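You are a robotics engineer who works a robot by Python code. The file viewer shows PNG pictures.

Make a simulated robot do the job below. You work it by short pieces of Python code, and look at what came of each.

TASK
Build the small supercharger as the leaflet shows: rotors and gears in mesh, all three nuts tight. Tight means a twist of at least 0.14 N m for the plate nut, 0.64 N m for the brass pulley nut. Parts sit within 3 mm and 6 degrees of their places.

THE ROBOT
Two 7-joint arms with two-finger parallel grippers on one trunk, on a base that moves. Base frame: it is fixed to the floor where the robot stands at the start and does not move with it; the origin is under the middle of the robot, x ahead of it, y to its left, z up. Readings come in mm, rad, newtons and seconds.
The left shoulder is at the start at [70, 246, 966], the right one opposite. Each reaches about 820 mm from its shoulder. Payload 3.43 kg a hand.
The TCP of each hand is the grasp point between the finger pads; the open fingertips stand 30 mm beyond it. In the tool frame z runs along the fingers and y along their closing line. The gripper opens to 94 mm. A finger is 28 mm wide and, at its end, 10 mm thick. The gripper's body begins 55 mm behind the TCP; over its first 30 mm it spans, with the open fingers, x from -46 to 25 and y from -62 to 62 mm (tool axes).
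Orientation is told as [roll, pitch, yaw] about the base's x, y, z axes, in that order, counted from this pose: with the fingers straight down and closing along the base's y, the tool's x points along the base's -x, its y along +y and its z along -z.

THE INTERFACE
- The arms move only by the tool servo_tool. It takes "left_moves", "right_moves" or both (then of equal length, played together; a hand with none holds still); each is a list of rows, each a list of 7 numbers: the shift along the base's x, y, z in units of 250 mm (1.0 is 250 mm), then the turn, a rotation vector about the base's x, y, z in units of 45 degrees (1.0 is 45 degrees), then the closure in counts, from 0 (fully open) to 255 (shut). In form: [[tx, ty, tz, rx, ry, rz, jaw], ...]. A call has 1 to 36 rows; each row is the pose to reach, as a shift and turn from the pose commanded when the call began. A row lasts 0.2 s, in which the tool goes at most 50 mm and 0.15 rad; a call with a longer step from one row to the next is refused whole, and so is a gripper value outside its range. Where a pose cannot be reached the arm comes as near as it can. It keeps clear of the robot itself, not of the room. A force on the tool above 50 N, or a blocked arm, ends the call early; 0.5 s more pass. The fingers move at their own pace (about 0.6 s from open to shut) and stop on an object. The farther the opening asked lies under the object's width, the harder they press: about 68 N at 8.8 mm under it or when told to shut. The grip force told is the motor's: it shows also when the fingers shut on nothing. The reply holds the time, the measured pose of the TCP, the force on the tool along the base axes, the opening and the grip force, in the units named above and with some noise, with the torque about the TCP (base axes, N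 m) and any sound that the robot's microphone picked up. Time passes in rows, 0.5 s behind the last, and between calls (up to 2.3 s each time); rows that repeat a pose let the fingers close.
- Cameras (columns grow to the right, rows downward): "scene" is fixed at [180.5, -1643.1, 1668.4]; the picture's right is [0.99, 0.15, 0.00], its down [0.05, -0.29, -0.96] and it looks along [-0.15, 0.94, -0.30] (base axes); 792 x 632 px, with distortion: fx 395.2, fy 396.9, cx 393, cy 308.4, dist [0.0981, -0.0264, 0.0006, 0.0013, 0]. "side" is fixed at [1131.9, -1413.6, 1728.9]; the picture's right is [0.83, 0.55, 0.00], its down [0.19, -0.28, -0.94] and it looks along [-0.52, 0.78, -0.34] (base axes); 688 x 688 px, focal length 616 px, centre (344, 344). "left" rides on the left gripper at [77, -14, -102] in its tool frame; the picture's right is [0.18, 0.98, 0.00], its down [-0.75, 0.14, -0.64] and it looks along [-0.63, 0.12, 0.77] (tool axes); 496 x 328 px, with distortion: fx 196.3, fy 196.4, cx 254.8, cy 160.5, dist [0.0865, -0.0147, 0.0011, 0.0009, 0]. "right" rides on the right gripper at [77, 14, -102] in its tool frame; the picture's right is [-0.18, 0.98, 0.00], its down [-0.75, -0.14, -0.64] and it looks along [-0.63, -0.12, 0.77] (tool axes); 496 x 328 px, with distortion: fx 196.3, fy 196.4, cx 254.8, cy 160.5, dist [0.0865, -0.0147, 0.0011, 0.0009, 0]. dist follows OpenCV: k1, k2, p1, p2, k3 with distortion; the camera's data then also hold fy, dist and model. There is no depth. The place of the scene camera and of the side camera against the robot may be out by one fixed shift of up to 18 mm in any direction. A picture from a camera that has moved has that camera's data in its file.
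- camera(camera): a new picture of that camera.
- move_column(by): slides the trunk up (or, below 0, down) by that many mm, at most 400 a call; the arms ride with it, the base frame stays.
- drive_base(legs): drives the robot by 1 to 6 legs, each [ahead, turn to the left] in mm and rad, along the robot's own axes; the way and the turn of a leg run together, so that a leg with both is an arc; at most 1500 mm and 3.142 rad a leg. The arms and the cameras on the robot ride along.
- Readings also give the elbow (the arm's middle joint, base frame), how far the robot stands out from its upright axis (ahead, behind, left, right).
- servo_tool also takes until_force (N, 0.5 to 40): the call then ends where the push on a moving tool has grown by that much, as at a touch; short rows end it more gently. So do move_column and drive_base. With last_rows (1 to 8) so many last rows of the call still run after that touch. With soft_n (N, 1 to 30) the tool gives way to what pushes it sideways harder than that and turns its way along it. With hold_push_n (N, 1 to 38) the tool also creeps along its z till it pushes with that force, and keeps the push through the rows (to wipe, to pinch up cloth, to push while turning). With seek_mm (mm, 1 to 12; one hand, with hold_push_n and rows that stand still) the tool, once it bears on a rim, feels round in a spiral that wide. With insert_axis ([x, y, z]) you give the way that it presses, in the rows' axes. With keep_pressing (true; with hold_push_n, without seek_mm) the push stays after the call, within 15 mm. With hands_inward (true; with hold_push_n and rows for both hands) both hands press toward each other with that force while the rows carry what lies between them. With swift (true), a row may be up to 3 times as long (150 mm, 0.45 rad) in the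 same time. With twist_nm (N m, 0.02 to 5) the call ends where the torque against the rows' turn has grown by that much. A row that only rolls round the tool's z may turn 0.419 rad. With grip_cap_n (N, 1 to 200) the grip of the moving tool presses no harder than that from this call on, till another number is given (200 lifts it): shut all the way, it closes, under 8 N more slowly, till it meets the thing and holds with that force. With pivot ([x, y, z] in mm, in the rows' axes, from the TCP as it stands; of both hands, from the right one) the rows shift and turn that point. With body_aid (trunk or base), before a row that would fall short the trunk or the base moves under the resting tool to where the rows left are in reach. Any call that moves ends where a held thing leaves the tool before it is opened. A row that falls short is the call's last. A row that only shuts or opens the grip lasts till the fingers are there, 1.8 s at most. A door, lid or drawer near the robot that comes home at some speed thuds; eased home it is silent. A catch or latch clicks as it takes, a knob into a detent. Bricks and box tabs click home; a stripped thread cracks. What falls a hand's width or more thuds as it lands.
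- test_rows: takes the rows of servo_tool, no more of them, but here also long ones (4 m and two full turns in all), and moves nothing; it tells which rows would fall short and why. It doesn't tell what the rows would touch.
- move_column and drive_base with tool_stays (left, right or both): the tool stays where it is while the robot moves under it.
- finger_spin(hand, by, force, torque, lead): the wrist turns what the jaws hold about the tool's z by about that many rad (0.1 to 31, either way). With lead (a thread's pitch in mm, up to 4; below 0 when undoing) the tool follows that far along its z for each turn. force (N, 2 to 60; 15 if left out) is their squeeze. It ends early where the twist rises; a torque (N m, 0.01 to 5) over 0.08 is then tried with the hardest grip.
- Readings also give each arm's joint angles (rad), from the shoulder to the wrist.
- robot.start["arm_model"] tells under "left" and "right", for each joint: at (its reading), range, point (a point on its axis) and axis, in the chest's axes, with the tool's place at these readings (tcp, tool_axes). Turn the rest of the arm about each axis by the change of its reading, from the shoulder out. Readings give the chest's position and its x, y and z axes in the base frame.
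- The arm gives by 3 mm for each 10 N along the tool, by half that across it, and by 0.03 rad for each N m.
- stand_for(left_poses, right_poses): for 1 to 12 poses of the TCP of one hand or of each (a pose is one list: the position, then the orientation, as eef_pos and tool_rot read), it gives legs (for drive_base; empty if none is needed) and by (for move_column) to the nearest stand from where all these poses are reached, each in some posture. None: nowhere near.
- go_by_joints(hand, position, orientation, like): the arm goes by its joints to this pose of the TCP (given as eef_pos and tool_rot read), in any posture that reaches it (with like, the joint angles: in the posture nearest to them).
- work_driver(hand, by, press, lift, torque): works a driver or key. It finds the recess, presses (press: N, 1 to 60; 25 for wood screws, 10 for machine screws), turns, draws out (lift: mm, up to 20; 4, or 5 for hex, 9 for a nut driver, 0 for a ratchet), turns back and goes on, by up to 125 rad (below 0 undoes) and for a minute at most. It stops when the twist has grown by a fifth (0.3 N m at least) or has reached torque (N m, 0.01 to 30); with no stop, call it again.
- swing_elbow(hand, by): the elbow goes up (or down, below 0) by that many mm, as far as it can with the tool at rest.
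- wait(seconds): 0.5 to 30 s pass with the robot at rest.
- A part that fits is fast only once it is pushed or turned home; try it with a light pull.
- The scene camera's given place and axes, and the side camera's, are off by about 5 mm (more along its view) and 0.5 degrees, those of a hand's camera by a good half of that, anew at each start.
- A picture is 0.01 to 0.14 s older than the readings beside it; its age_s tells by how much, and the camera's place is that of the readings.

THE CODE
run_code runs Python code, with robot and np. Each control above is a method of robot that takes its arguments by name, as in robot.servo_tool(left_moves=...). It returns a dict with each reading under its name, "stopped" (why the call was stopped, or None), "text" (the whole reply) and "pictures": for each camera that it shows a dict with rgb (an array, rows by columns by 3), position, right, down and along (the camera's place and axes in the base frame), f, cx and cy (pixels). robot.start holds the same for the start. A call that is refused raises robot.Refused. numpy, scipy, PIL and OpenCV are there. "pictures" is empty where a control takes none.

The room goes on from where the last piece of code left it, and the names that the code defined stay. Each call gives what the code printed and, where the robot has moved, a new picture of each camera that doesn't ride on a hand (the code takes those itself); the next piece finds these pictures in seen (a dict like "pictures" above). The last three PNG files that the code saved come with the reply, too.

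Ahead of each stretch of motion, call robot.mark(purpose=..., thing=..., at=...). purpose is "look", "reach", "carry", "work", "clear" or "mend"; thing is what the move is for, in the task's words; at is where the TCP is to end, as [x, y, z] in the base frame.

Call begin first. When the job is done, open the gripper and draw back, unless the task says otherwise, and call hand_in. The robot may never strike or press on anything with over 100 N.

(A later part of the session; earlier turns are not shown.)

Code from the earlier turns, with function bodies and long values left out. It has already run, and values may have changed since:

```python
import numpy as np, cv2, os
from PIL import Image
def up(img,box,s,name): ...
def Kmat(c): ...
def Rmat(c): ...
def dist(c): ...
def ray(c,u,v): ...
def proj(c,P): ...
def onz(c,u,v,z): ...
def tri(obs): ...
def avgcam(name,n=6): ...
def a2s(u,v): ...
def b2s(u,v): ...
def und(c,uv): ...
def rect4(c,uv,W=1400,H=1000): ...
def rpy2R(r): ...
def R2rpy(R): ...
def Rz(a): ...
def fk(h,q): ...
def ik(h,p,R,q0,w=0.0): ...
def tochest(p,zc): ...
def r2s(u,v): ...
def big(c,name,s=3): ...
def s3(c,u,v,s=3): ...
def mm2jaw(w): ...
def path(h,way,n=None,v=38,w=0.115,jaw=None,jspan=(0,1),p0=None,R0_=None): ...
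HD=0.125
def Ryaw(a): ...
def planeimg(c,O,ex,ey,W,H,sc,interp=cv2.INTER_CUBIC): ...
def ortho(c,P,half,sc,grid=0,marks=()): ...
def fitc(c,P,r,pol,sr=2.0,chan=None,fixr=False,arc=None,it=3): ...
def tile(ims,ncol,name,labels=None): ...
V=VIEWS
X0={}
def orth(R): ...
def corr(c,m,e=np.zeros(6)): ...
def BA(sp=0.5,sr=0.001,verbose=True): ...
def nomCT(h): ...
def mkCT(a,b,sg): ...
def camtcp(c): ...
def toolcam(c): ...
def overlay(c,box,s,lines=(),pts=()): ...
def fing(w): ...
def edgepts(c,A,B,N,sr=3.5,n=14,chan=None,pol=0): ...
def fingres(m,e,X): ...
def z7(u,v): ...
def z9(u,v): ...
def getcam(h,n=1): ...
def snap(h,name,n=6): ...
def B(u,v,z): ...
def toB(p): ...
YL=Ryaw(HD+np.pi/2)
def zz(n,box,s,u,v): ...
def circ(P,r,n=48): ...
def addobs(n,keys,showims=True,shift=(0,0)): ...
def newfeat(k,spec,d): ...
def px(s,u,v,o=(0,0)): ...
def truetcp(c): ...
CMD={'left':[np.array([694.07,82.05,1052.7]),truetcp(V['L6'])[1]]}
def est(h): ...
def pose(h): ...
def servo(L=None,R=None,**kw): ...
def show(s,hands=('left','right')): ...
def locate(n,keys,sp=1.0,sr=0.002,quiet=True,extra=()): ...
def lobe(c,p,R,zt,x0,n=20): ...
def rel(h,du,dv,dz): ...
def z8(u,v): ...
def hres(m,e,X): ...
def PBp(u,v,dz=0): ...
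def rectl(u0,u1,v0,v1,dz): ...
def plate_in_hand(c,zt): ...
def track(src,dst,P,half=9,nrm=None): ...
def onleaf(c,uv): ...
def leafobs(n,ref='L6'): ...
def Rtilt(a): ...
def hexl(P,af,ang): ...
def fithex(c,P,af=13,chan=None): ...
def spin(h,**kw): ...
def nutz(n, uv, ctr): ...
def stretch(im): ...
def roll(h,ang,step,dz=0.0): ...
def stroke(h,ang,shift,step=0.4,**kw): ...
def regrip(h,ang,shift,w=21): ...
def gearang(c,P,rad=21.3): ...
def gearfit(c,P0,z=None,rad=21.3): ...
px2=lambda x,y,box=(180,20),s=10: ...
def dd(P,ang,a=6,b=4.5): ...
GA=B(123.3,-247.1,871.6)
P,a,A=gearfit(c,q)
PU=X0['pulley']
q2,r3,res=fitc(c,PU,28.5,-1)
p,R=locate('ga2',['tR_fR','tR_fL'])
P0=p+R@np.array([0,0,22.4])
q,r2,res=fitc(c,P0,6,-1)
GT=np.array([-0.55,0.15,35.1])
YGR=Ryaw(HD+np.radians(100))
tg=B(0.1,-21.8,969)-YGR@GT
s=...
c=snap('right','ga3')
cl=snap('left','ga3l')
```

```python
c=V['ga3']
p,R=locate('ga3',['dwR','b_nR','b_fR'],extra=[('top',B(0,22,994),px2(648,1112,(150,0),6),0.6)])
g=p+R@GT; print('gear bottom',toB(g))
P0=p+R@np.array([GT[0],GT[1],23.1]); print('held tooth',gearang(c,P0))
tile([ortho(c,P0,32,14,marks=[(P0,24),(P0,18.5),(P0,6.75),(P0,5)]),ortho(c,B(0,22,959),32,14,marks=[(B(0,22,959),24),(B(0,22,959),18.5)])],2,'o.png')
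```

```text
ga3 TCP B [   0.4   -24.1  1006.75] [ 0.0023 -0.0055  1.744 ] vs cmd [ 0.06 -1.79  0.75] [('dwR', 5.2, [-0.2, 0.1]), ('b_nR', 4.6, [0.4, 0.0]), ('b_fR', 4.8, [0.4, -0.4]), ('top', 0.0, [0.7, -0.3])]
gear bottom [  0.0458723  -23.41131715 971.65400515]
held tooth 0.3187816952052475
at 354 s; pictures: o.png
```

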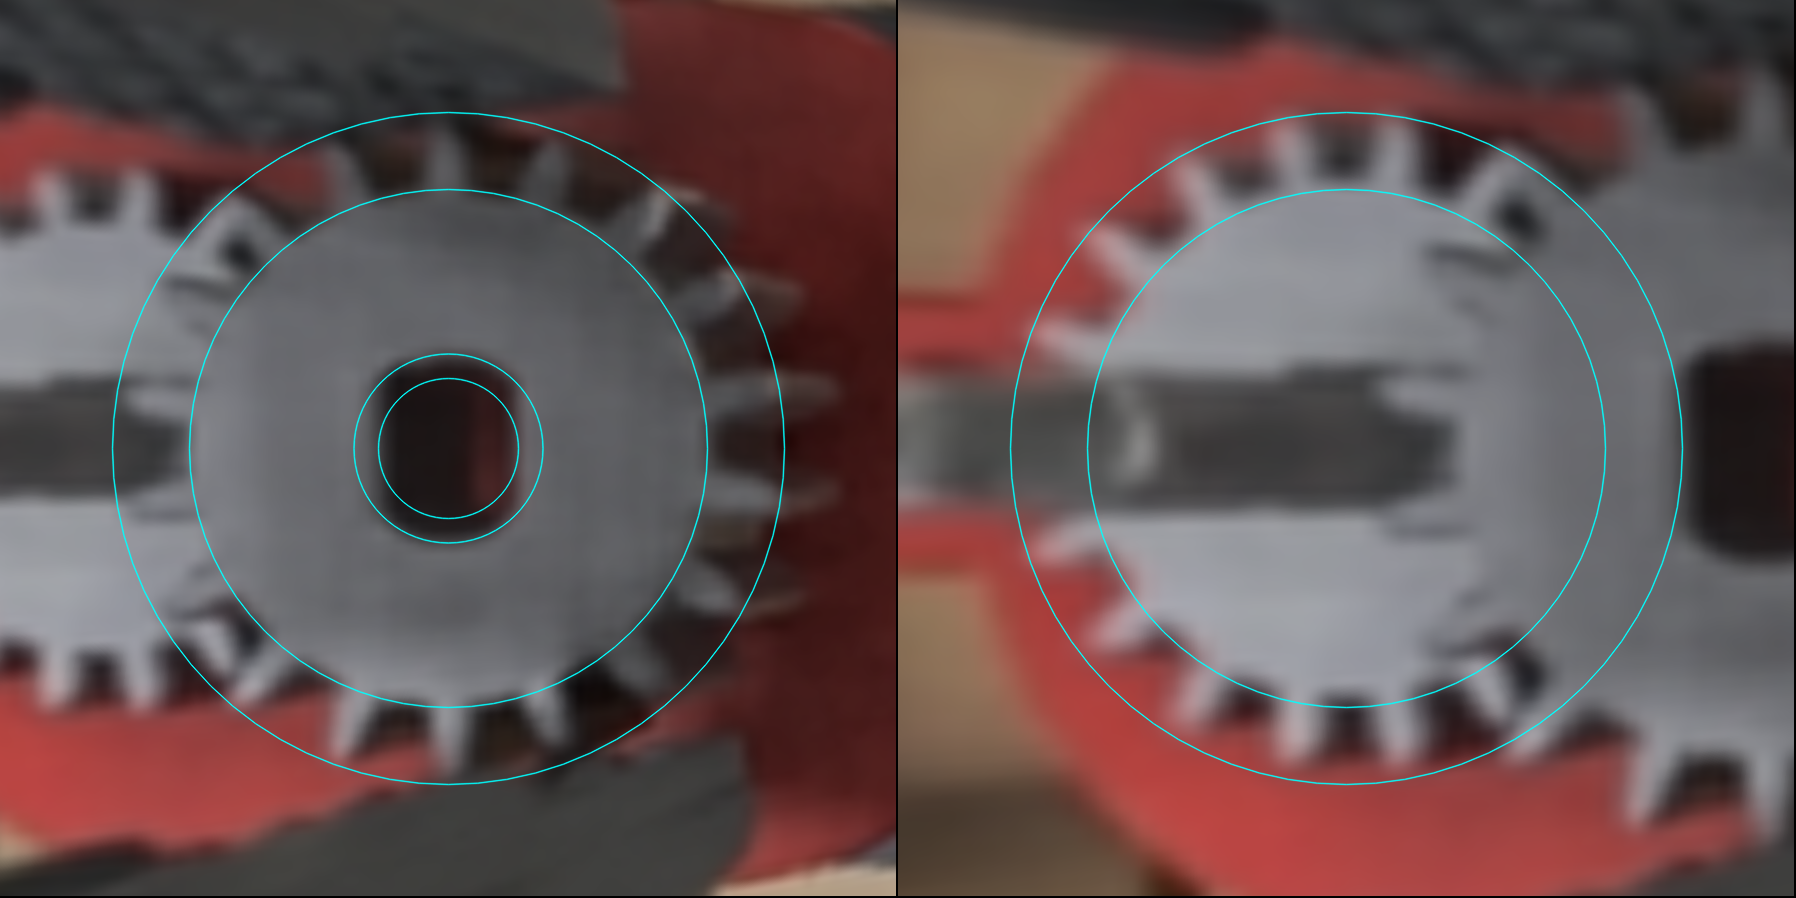

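```python
s=servo(R=path('right',[(rel('right',0.0,1.5,-6),None),(rel('right',0.0,1.6,-12),None),(rel('right',0.0,1.6,-27),None)],v=2.2),until_force=4)
show(s,['right'])
c=snap('right','ga4'); up(c['rgb'],(150,0,360,190),6,'ga4.png')
cl=snap('left','ga4l'); up(cl['rgb'],(170,0,340,120),7,'ga4l.png')
p,R=locate('ga4',['dwR','b_nR','b_fR']); print('gear bottom',toB(p+R@GT))
```

```text
t 357.1 stopped: stopped in row 15 (right hand): the force on the tool changed by as much as was asked; the commanded pose now lies on the row's line, as far along as the tool got ["stopped in row 15 (right hand): the force on the tool changed by as much as was asked; the commanded pose now lies on the row's line, as far along as the tool got"]
right B [  1.  -22.1 982.5] [ 0.001 -0.005  1.745] est-cmd [0. 0. 0.] F [0.0, -1.1, 0.3] T [-0.04, 0.0, 0.01] open 47.1 g 25.7 q [ 2.18  0.33  1.    1.91 -0.72 -1.29 -0.1 ]
ga4 TCP B [  1.39 -22.81 982.77] [ 0.0042 -0.0062  1.744 ] vs cmd [ 0.37 -0.67  0.27] [('dwR', 5.4, [-0.1, 0.0]), ('b_nR', 4.7, [0.5, 0.1]), ('b_fR', 4.9, [0.3, -0.2])]
gear bottom [  0.96778848 -22.10245234 947.67139975]
at 357 s; pictures: scene, side, ga4.png, ga4l.png
```

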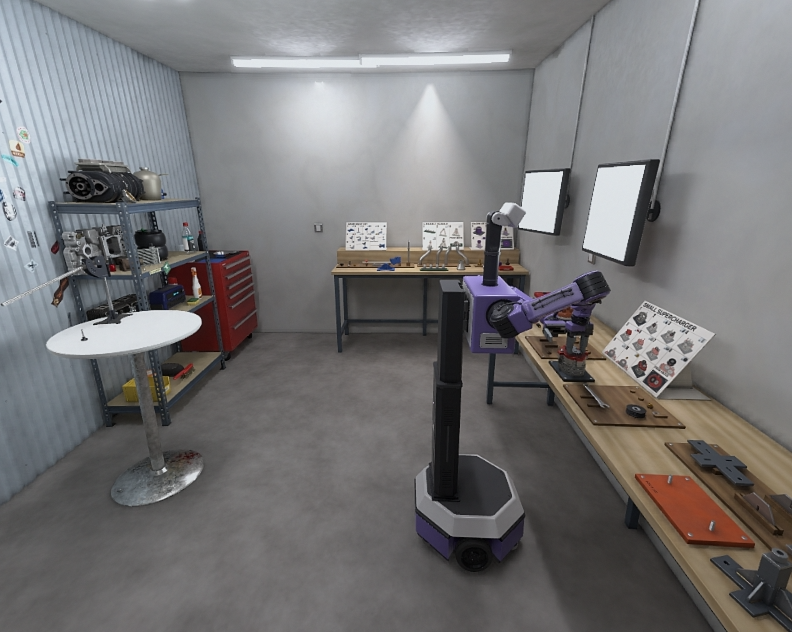

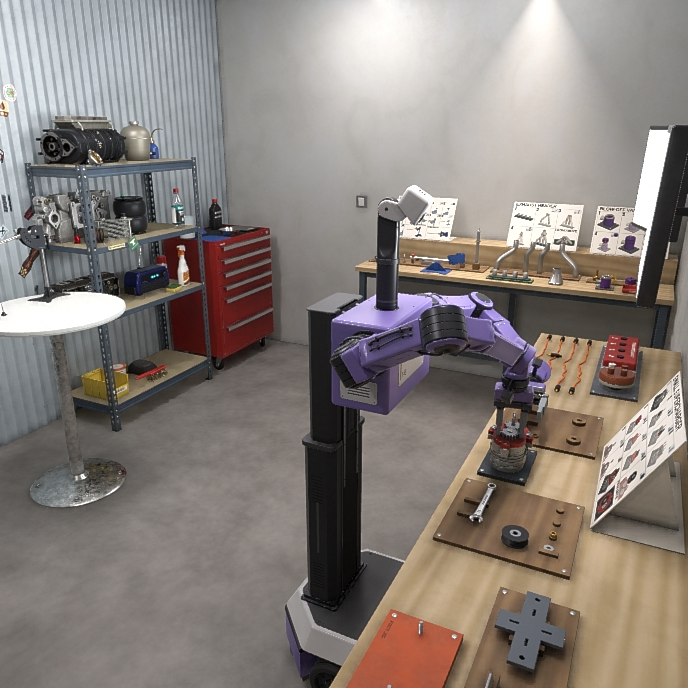

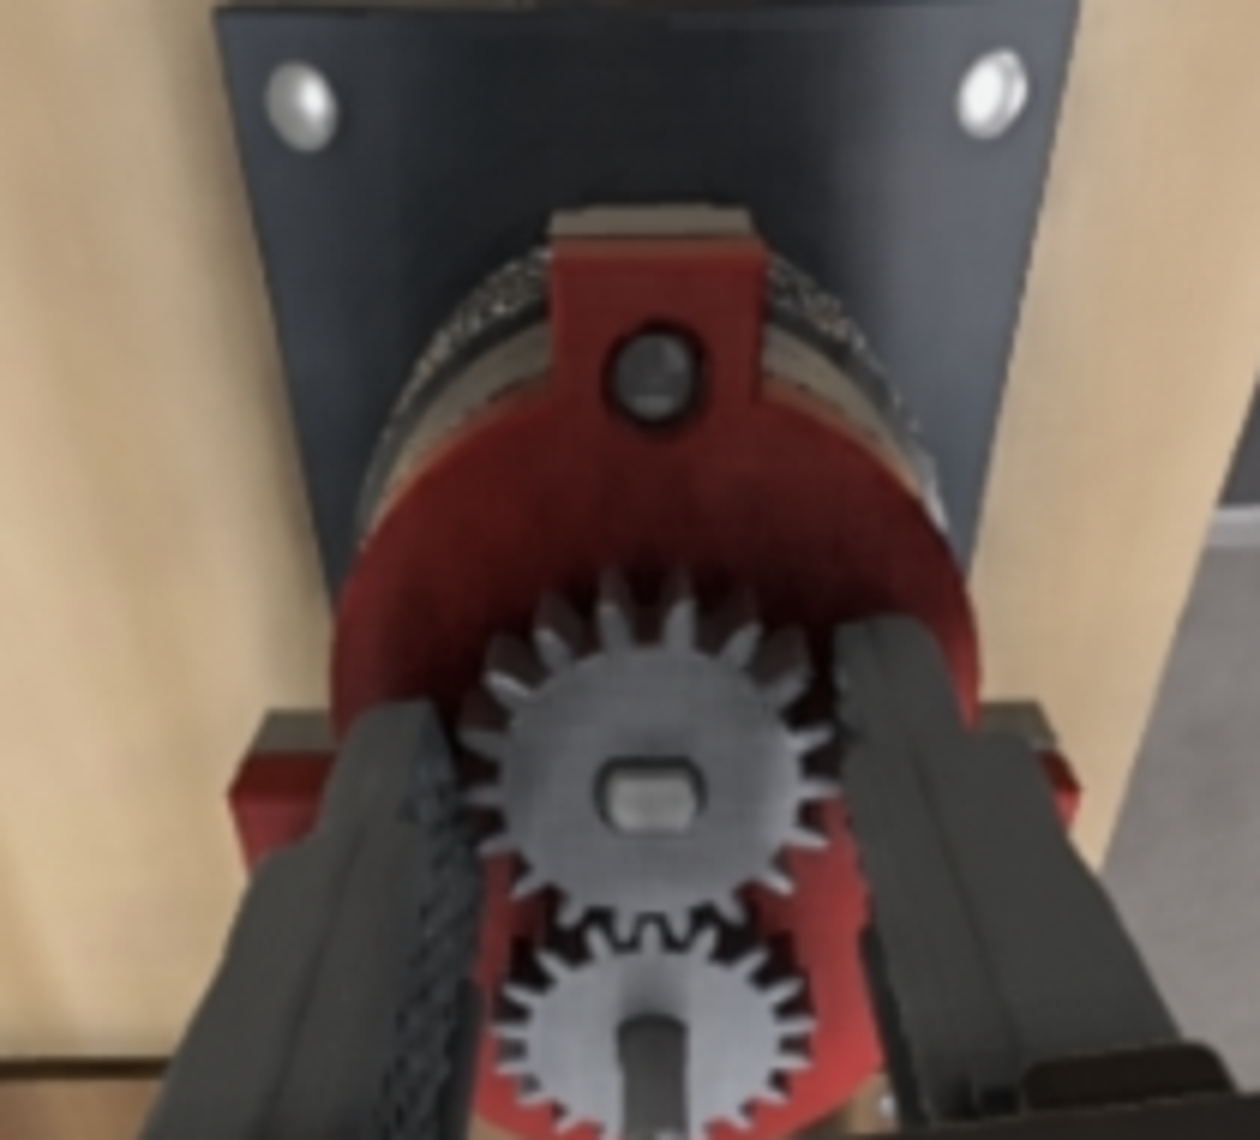

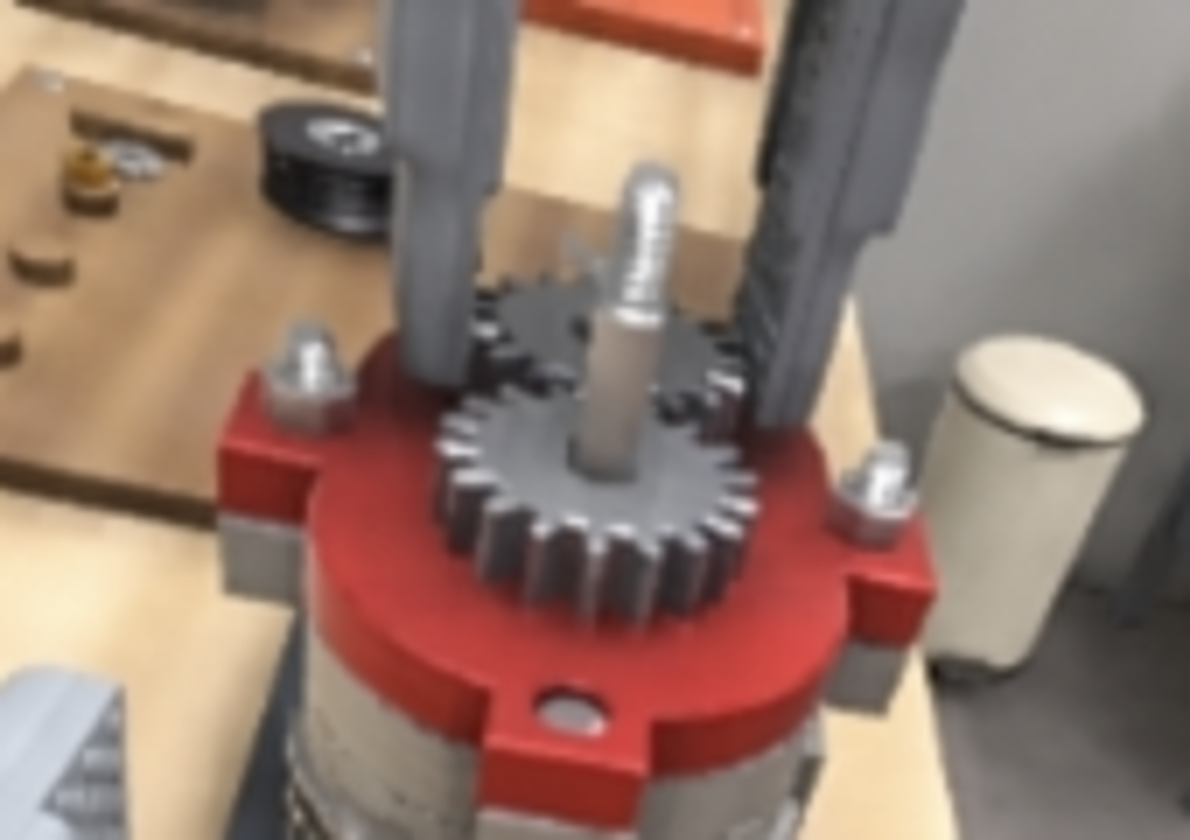

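```python
c=V['ga1']
tile([ortho(c,B(120,-325,867),(55,65),7,grid=10),ortho(c,B(85.4,-335.8,881.4),(12,12*65/55),7*55/12,grid=2)],2,'o.png')
print([ (k,V[k].get('hand')) for k in V][-40:])
```

```text
[('R9', 'right'), ('L29', 'left'), ('R10', 'right'), ('L30', 'left'), ('R11', 'right'), ('L31', 'left'), ('R12', 'right'), ('L32', 'left'), ('R13', 'right'), ('L33', 'left'), ('R14', 'right'), ('R15', 'right'), ('L34', 'left'), ('R16', 'right'), ('R17', 'right'), ('R18', 'right'), ('L35', 'left'), ('R19', 'right'), ('L36', 'left'), ('R20', 'right'), ('L37', 'left'), ('R21', 'right'), ('R22', 'right'), ('L38', 'left'), ('r0', 'right'), ('gb1', 'right'), ('gb2', 'right'), ('gb3', 'right'), ('gb3l', 'left'), ('gb4', 'right'), ('gb4l', 'left'), ('gb5', 'right'), ('gb5l', 'left'), ('ga1', 'right'), ('ga1l', 'left'), ('ga2', 'right'), ('ga3', 'right'), ('ga3l', 'left'), ('ga4', 'right'), ('ga4l', 'left')]
at 357 s; pictures: o.png
```

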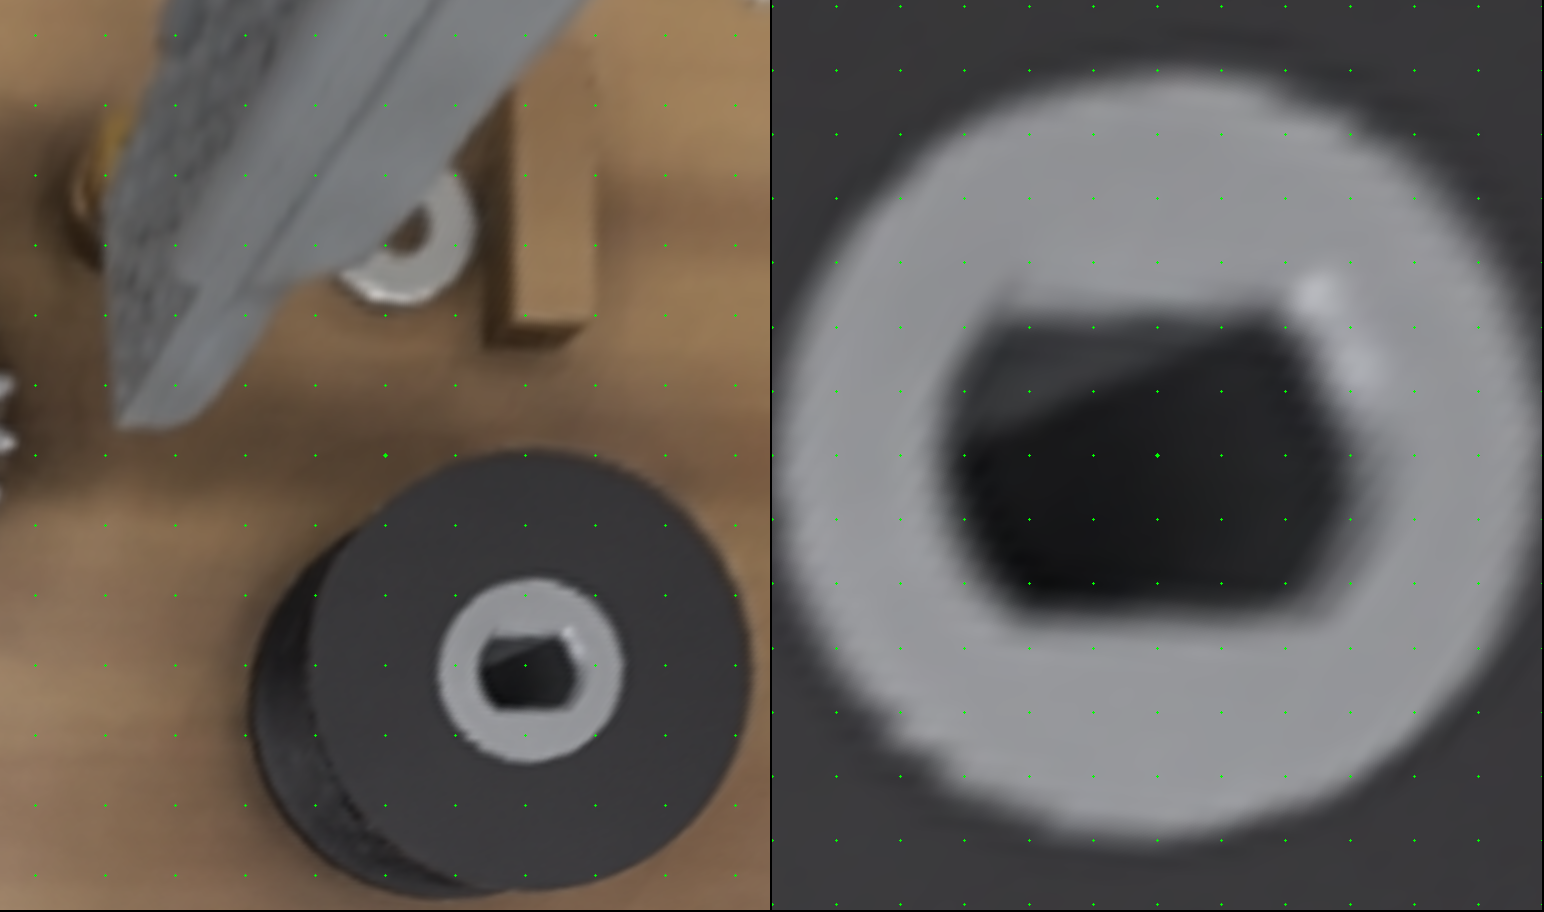

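```python
robot.mark(purpose='clear',thing='gear',at=[float(x) for x in B(0,-22,1012)])
jo=mm2jaw(53)
s=servo(R=[[0.,0,0,0,0,0,jo]]+path('right',[(rel('right',0,0,28),None)],v=12,jaw=jo,jspan=(-1,0)))
show(s,['right'])
robot.mark(purpose='reach',thing='pulley',at=[float(x) for x in B(85.4,-335.8,893)])
YP=Ryaw(HD+np.pi/2+np.radians(0.5))
s=servo(R=path('right',[(B(10,-60,1022),None),(B(50,-200,1005),YP),(B(82,-325,962),YP),(B(85.4,-335.8,928),YP)],v=32,jaw=mm2jaw(69),jspan=(0.3,0.6)))
show(s,['right'])
c=snap('right','pu1'); big(c,'pu1.png',3)
cl=snap('left','pu1l'); up(cl['rgb'],(170,0,340,120),7,'pu1l.png')
```

```text
t 358.5 stopped: None []
right B [  -0.8  -22.3 1011.1] [ 0.    -0.008  1.743] est-cmd [-1.8 -0.1  0.6] F [0.9, 0.7, 0.2] T [0.0, 0.0, 0.01] open 53.1 g 0.0 q [ 2.23  0.34  1.02  1.9  -0.65 -1.35 -0.1 ]
t 361.8 stopped: None []
right B [  83.7 -334.9  929. ] [0.001 0.005 1.577] est-cmd [-1.7  0.9  1. ] F [0.0, -0.4, -0.1] T [-0.01, 0.0, -0.01] open 69.1 g 0.1 q [ 2.15  1.02  0.72  1.75 -0.93 -1.41 -0.62]
at 362 s; pictures: scene, side, pu1.png, pu1l.png
```

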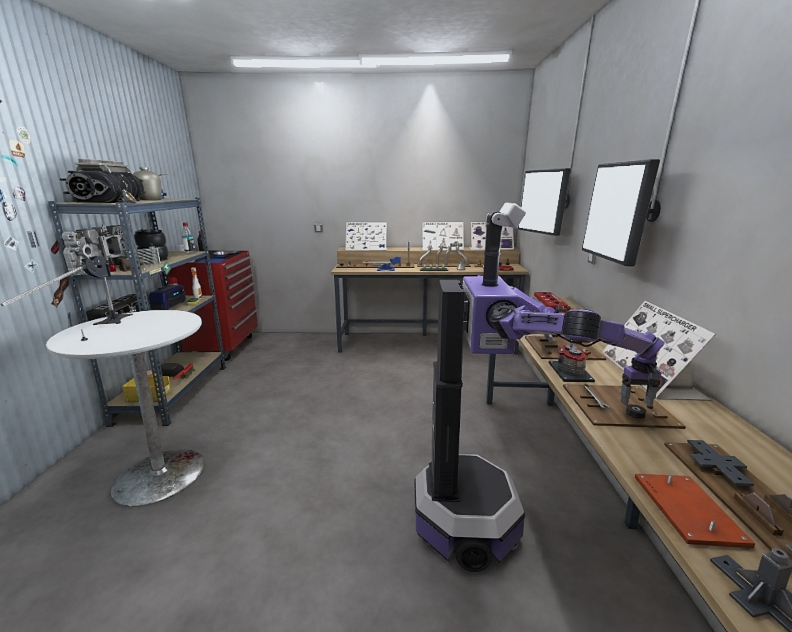

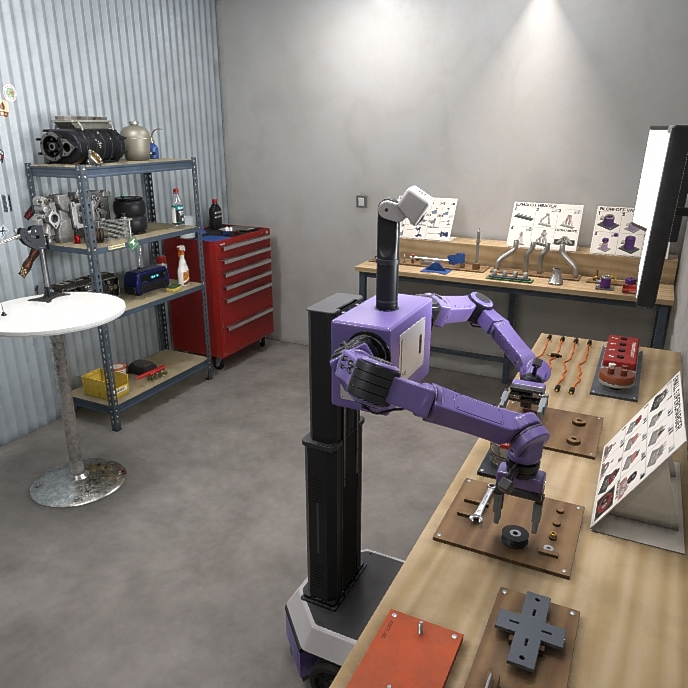

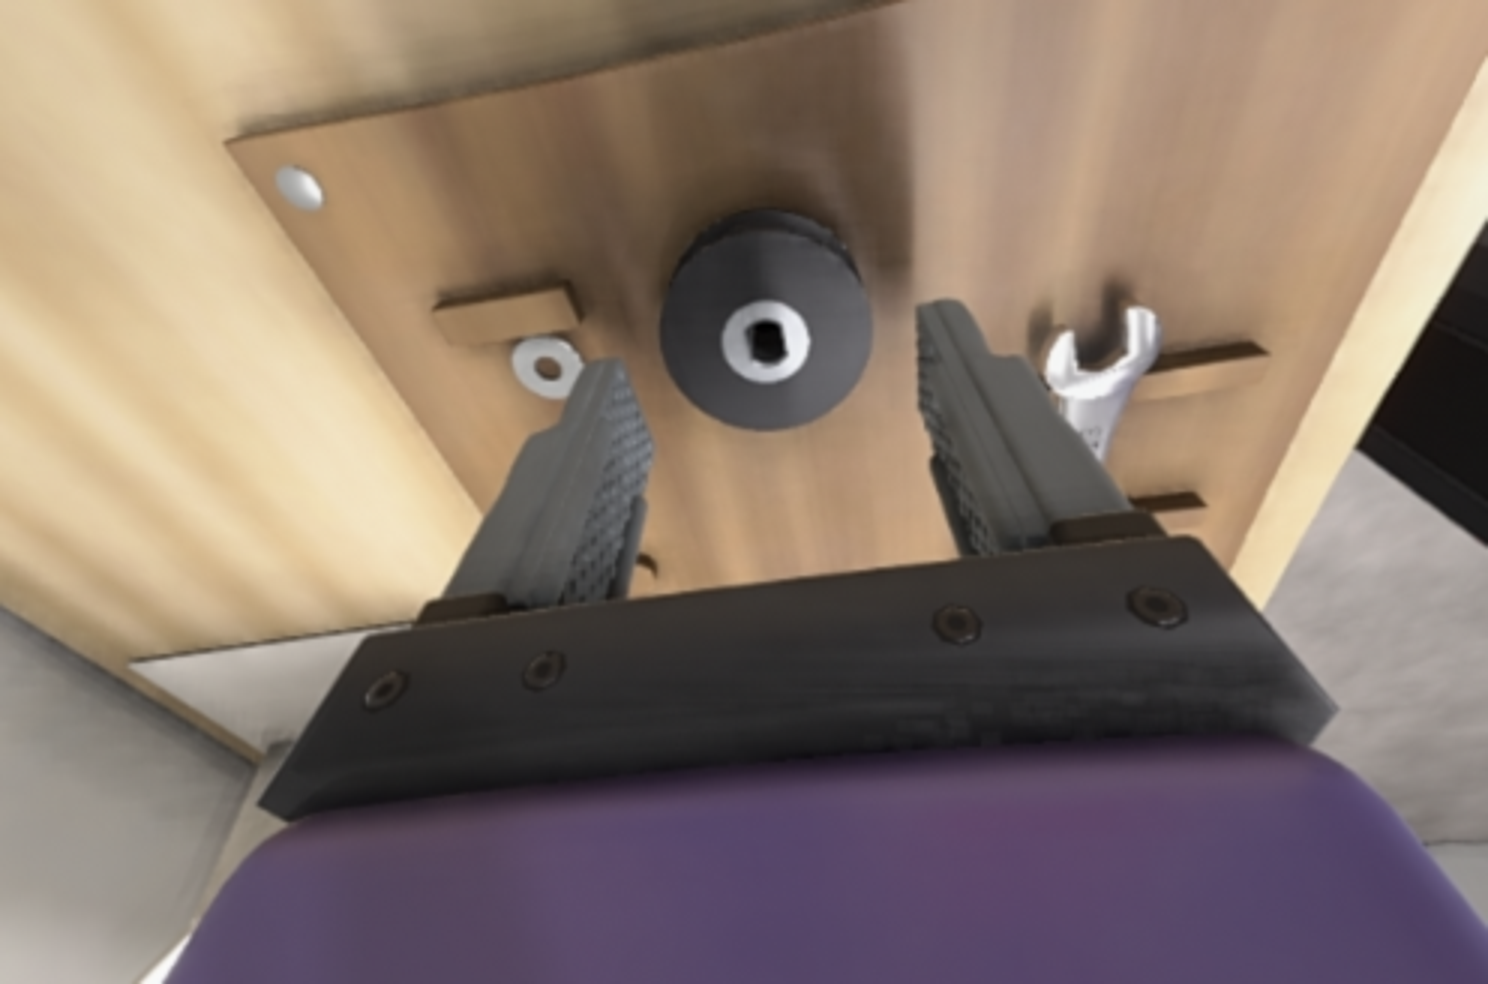

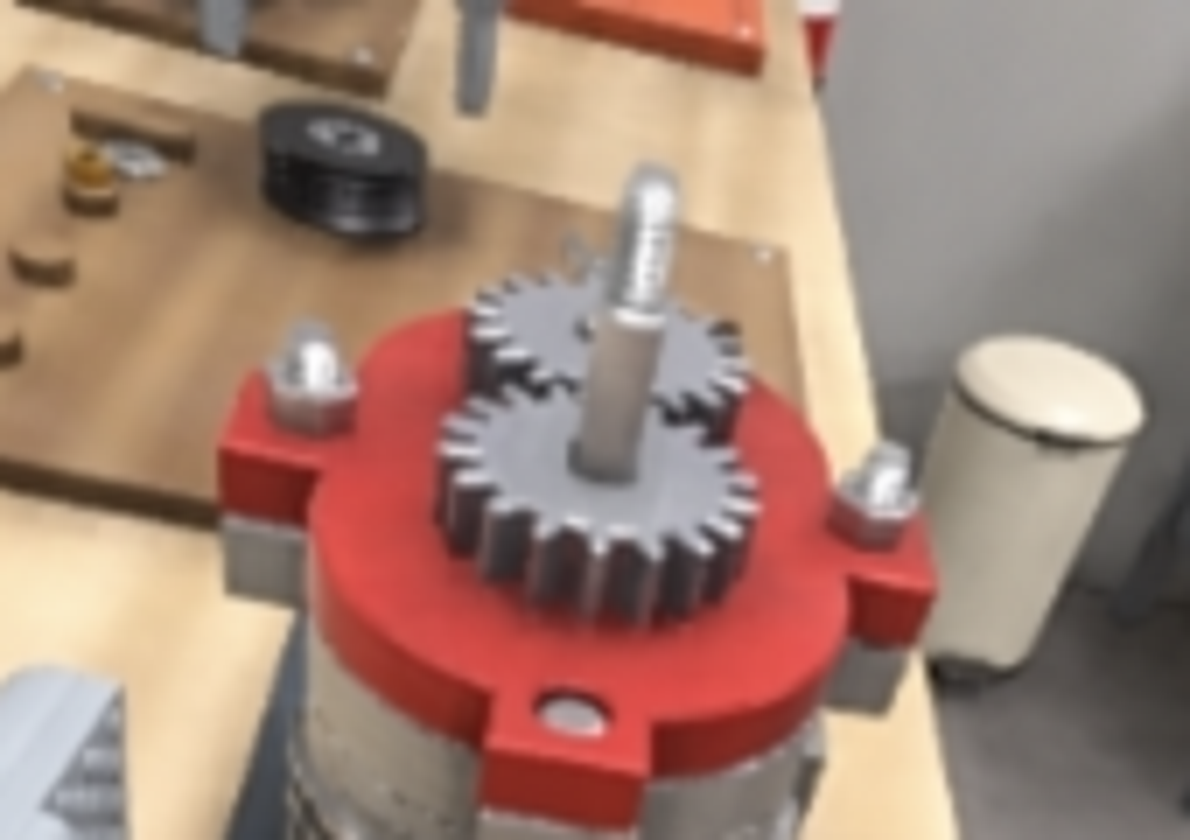

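```python
p,R=locate('pu1',['pulley','tR_fR','washer'])
d=toB(X0['pulley'])-toB(p); print(d)
s=servo(R=path('right',[(rel('right',d[0],d[1],-14),None),(rel('right',d[0],d[1],893.2-p[2]),None)],v=5),until_force=4)
show(s,['right'])
if not s['stopped']:
    s=servo(R=[[0.,0,0,0,0,0,255.]],grip_cap_n=30); show(s,['right'])
c=snap('right','pu2')
p,R=locate('pu2',['tR_fR','pulley'])
q,r2,res=fitc(c,X0['pulley'],12,1); PT=R.T@(q-p); print('pulley top in tool',PT,r2,'yaw',np.degrees(R2rpy(R)[2]-HD))
P0=p+R@np.array([0,0,PT[2]])
tile([ortho(c,P0,36,12,marks=[(P0,28.8),(P0,12),(P0,6.75),(P0,5)]),ortho(c,P0,12,36,grid=2)],2,'o.png')
```

```text
pu1 TCP B [  83.53 -334.67  929.72] [0.0031 0.0045 1.5748] vs cmd [-1.87  1.13  1.72] [('pulley', 11.9, [-0.1, 0.1]), ('tR_fR', 4.9, [-0.2, -1.3]), ('washer', 10.9, [0.2, 0.0])]
[  1.85941513  -1.1481601  -48.29629523]
t 364.3 stopped: None []
right B [  85.6 -335.9  892.8] [0.    0.005 1.578] est-cmd [-1.6  1.1  1.3] F [-0.5, 0.6, 0.4] T [0.07, 0.01, 0.0] open 69.1 g 0.0 q [ 2.06  0.99  0.7   1.71 -0.98 -1.31 -0.66]
t 365.3 stopped: None []
right B [  85.2 -335.9  893.1] [-0.     0.005  1.578] est-cmd [-2.1  1.   1.6] F [-0.4, 0.1, 1.3] T [0.01, 0.0, -0.02] open 56.3 g 27.2 q [ 2.06  0.99  0.7   1.71 -0.98 -1.31 -0.66]
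pu2 TCP B [  85.25 -336.79  893.97] [0.0022 0.0047 1.5729] vs cmd [-2.01  0.16  2.48] [('tR_fR', 5.0, [0.1, -0.8]), ('pulley', 12.0, [-0.0, 0.1])]
pulley top in tool [-0.9409977  -0.14571635 12.54392284] 11.984745586688263 yaw 90.12016306977135
at 365 s; pictures: scene, side, o.png
```

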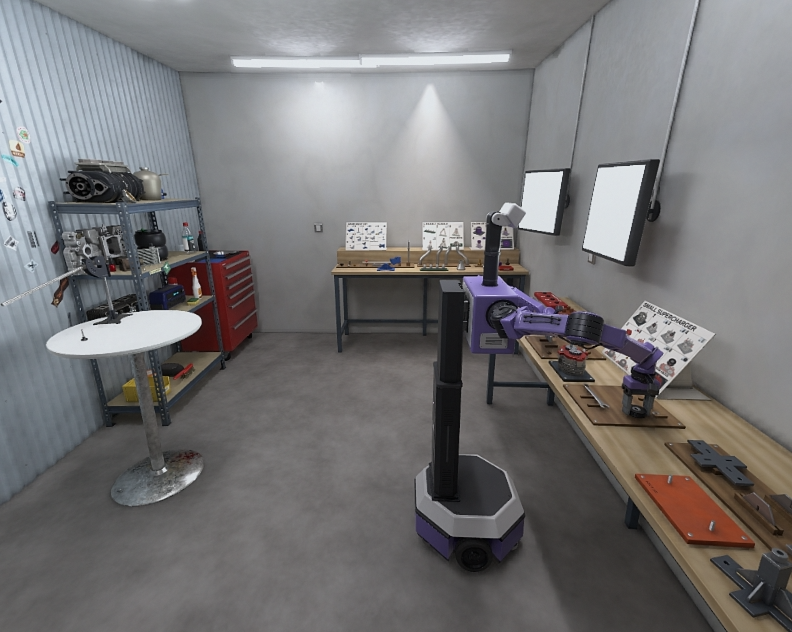

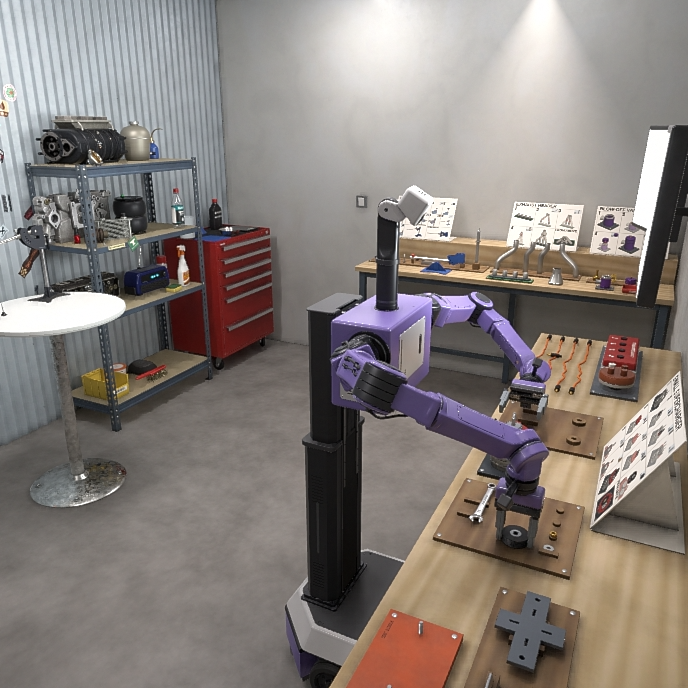

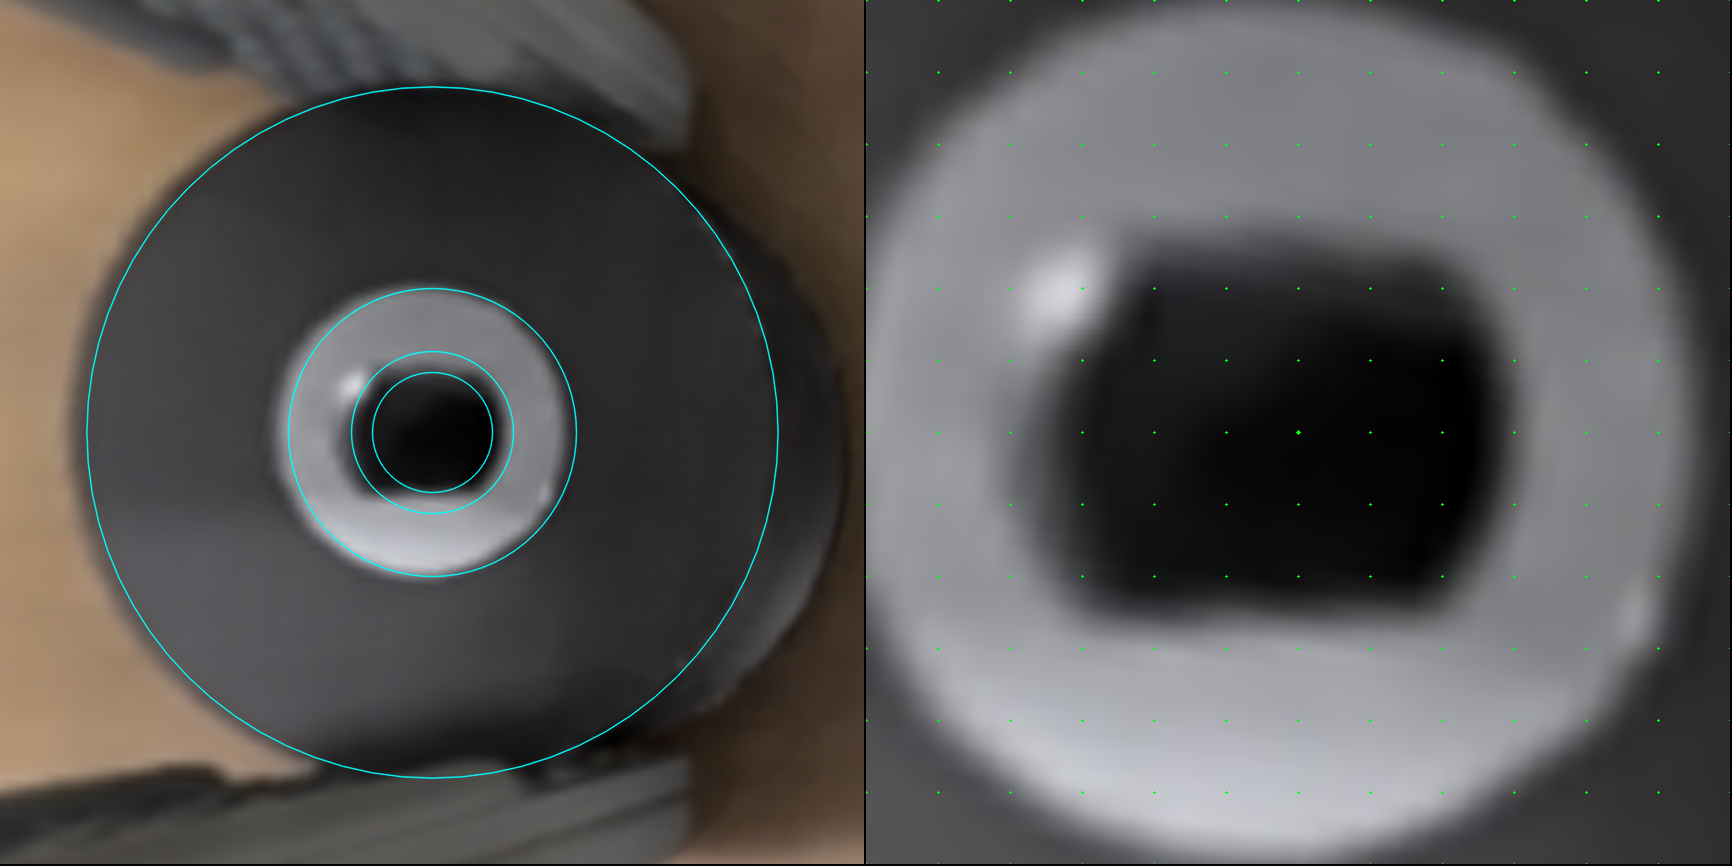

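```python
CMD['right'][0]=(p+est('right')[0])/2
PB=np.array([-0.9,-0.1,34.9])
tg=B(0,22,1003)-YL@PB
robot.mark(purpose='carry',thing='pulley',at=[float(x) for x in np.r_[tg[:2],994]])
s=servo(R=path('right',[(rel('right',0,0,45),None),(B(58,-225,1015),YL),(B(6,-25,1047),YL),(np.r_[tg[:2],1039],YL)],v=32))
show(s,['right'])
c=snap('right','pu3'); up(c['rgb'],(150,0,360,190),6,'pu3.png')
cl=snap('left','pu3l'); up(cl['rgb'],(170,0,340,120),7,'pu3l.png')
```

```text
t 369.2 stopped: None []
right B [   1.9   22.1 1038.6] [-0.002  0.003  1.568] est-cmd [ 2.   1.  -0.4] F [-0.7, 0.0, -1.4] T [0.05, 0.01, -0.03] open 56.3 g 27.1 q [ 2.28  0.2   1.05  1.78 -0.5  -1.38  0.07]
at 369 s; pictures: scene, side, pu3.png, pu3l.png
```

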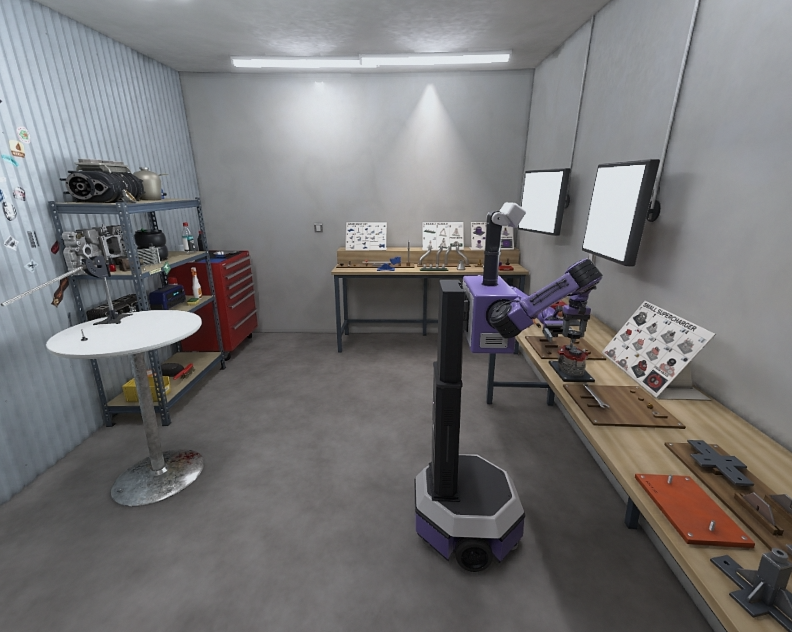

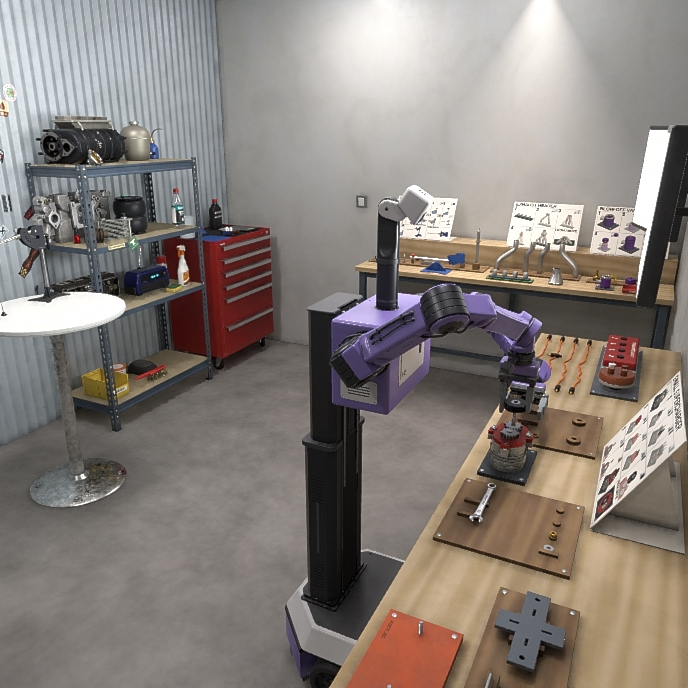

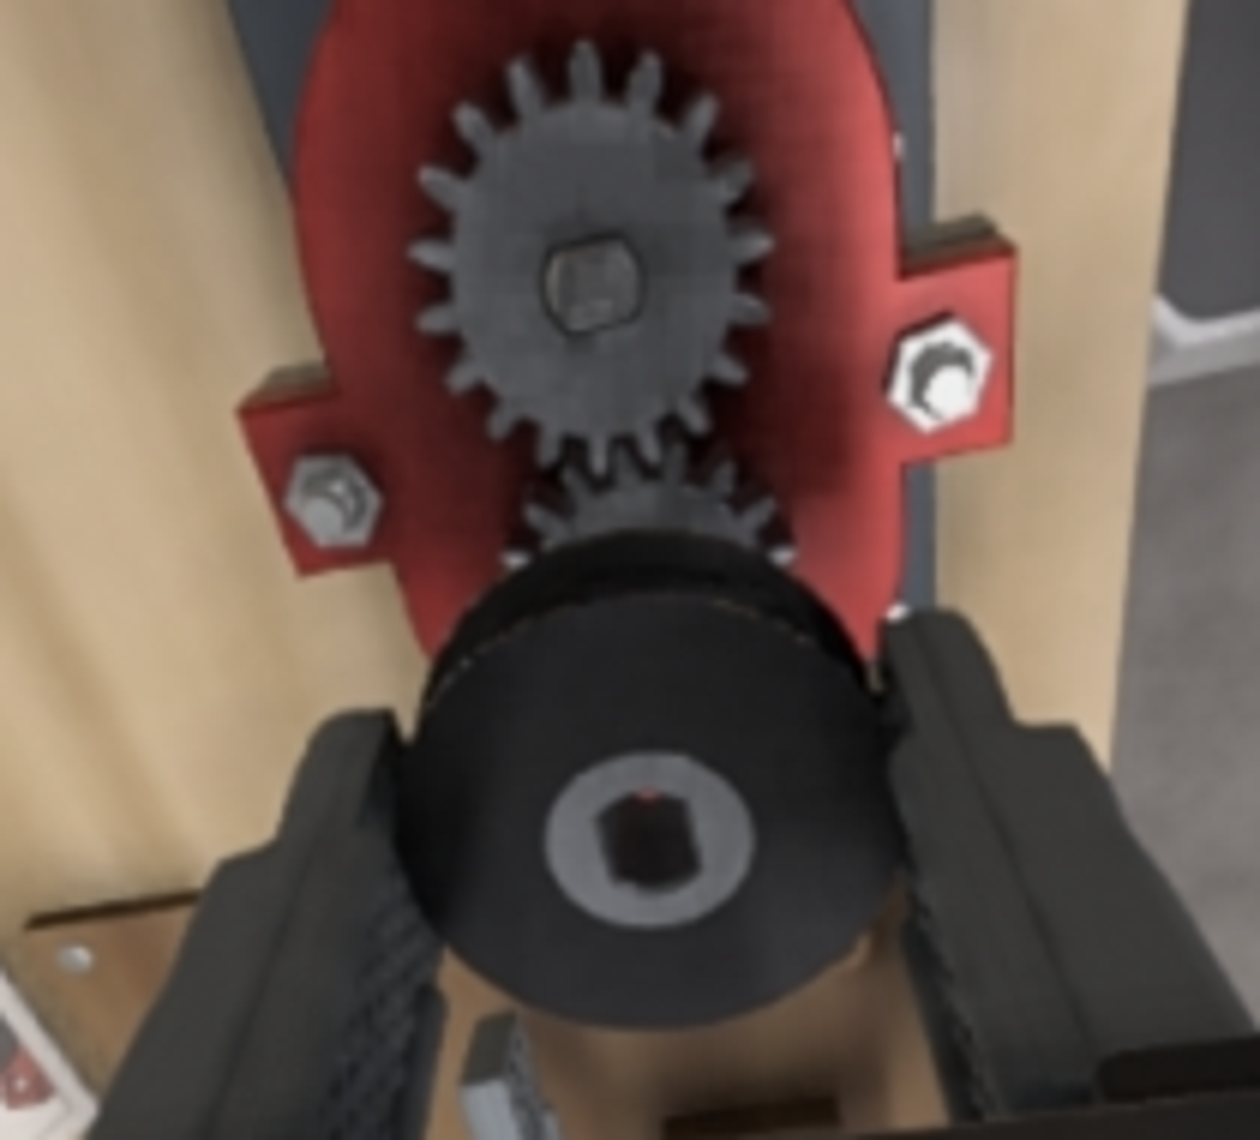

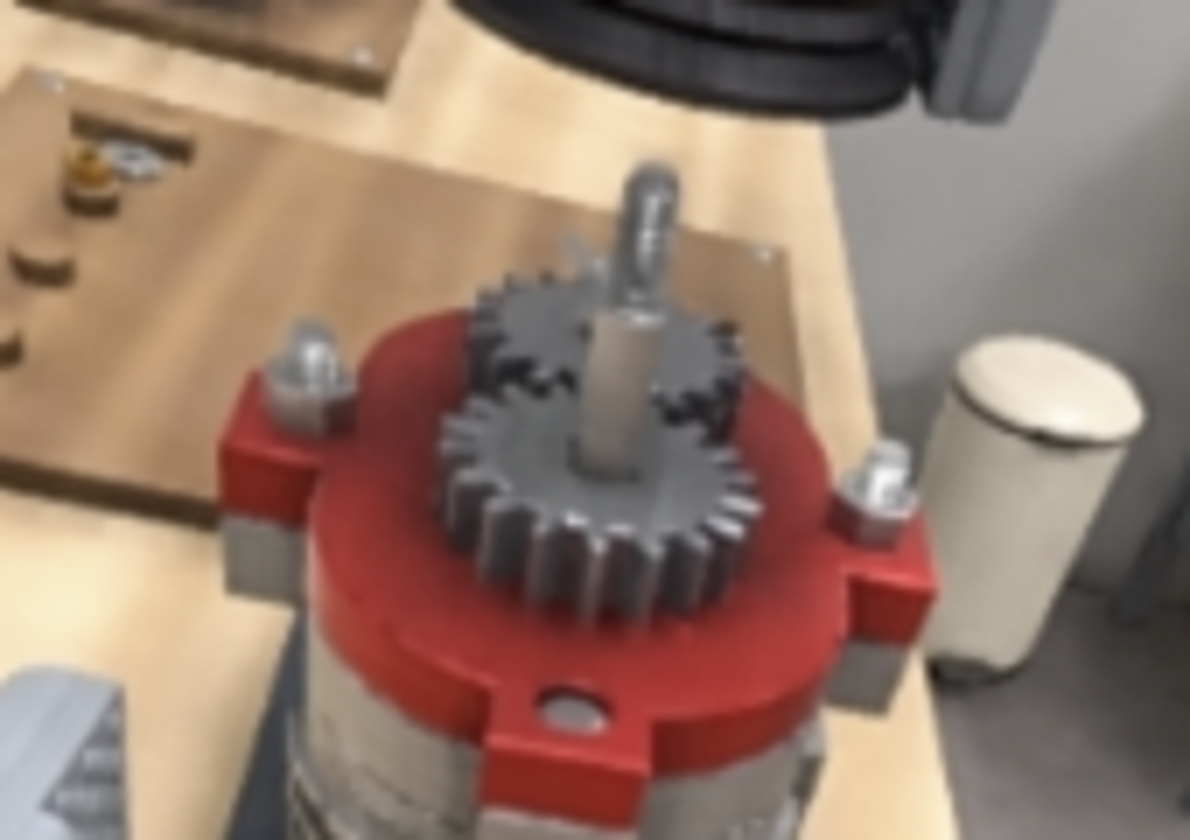

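```python
c=V['pu3']
p,R=locate('pu3',['studN'],extra=[('sF',B(46,0,958.8),px2(326,515,(150,0),6),0.25),('shR',B(0.1,-21.9,959.5),px2(594,285,(150,0),6),0.25)])
P0=p+R@np.array([-0.9,-0.1,12.5]); q,r2,res=fitc(c,P0,12,1); print(R.T@(q-p),r2)
print('pulley bottom',toB(p+R@PB))
q,r2,res=fitc(c,B(0,-22,959.3),6.5,0,sr=1.2); print(toB(q),r2, gearang(c,q))
```

```text
pu3 TCP B [   1.03   20.95 1038.22] [-0.0016  0.0034  1.5713] vs cmd [ 1.13 -0.15 -0.78] [('studN', 3.6, [-0.0, -0.2]), ('sF', 0.0, [-0.1, 0.3]), ('shR', 0.0, [0.3, 0.2])]
[-0.98380009 -0.11754459 12.49974666] 11.944994384673022
pulley bottom [   1.18263379   21.73697778 1003.3171918 ]
[  0.5394695  -21.93649816 959.3       ] 5.858554673606382 0.8180813801320358
at 369 s; pictures: none, as the robot has not moved
```

```python
s=servo(R=path('right',[(rel('right',-1.2,0.3,-6),None),(rel('right',-1.2,0.3,-14),None),(rel('right',-1.2,0.3,-46.5),None)],v=3.0),until_force=4)
show(s,['right'])
c=snap('right','pu4'); up(c['rgb'],(150,0,360,190),6,'pu4.png')
cl=snap('left','pu4l'); up(cl['rgb'],(170,0,340,120),7,'pu4l.png')
p,R=truetcp(c); print('pulley bottom',toB(p+R@PB))
```

```text
t 373.4 stopped: None []
right B [  0.1  21.9 992.5] [-0.     0.     1.568] est-cmd [ 1.4  0.5 -0. ] F [-0.4, 2.7, 0.7] T [0.04, 0.05, -0.01] open 56.3 g 27.7 q [ 2.21  0.17  1.    1.8  -0.62 -1.27  0.07]
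pulley bottom [ -0.10495109  22.70263253 957.39888657]
at 373 s; pictures: scene, side, pu4.png, pu4l.png
```

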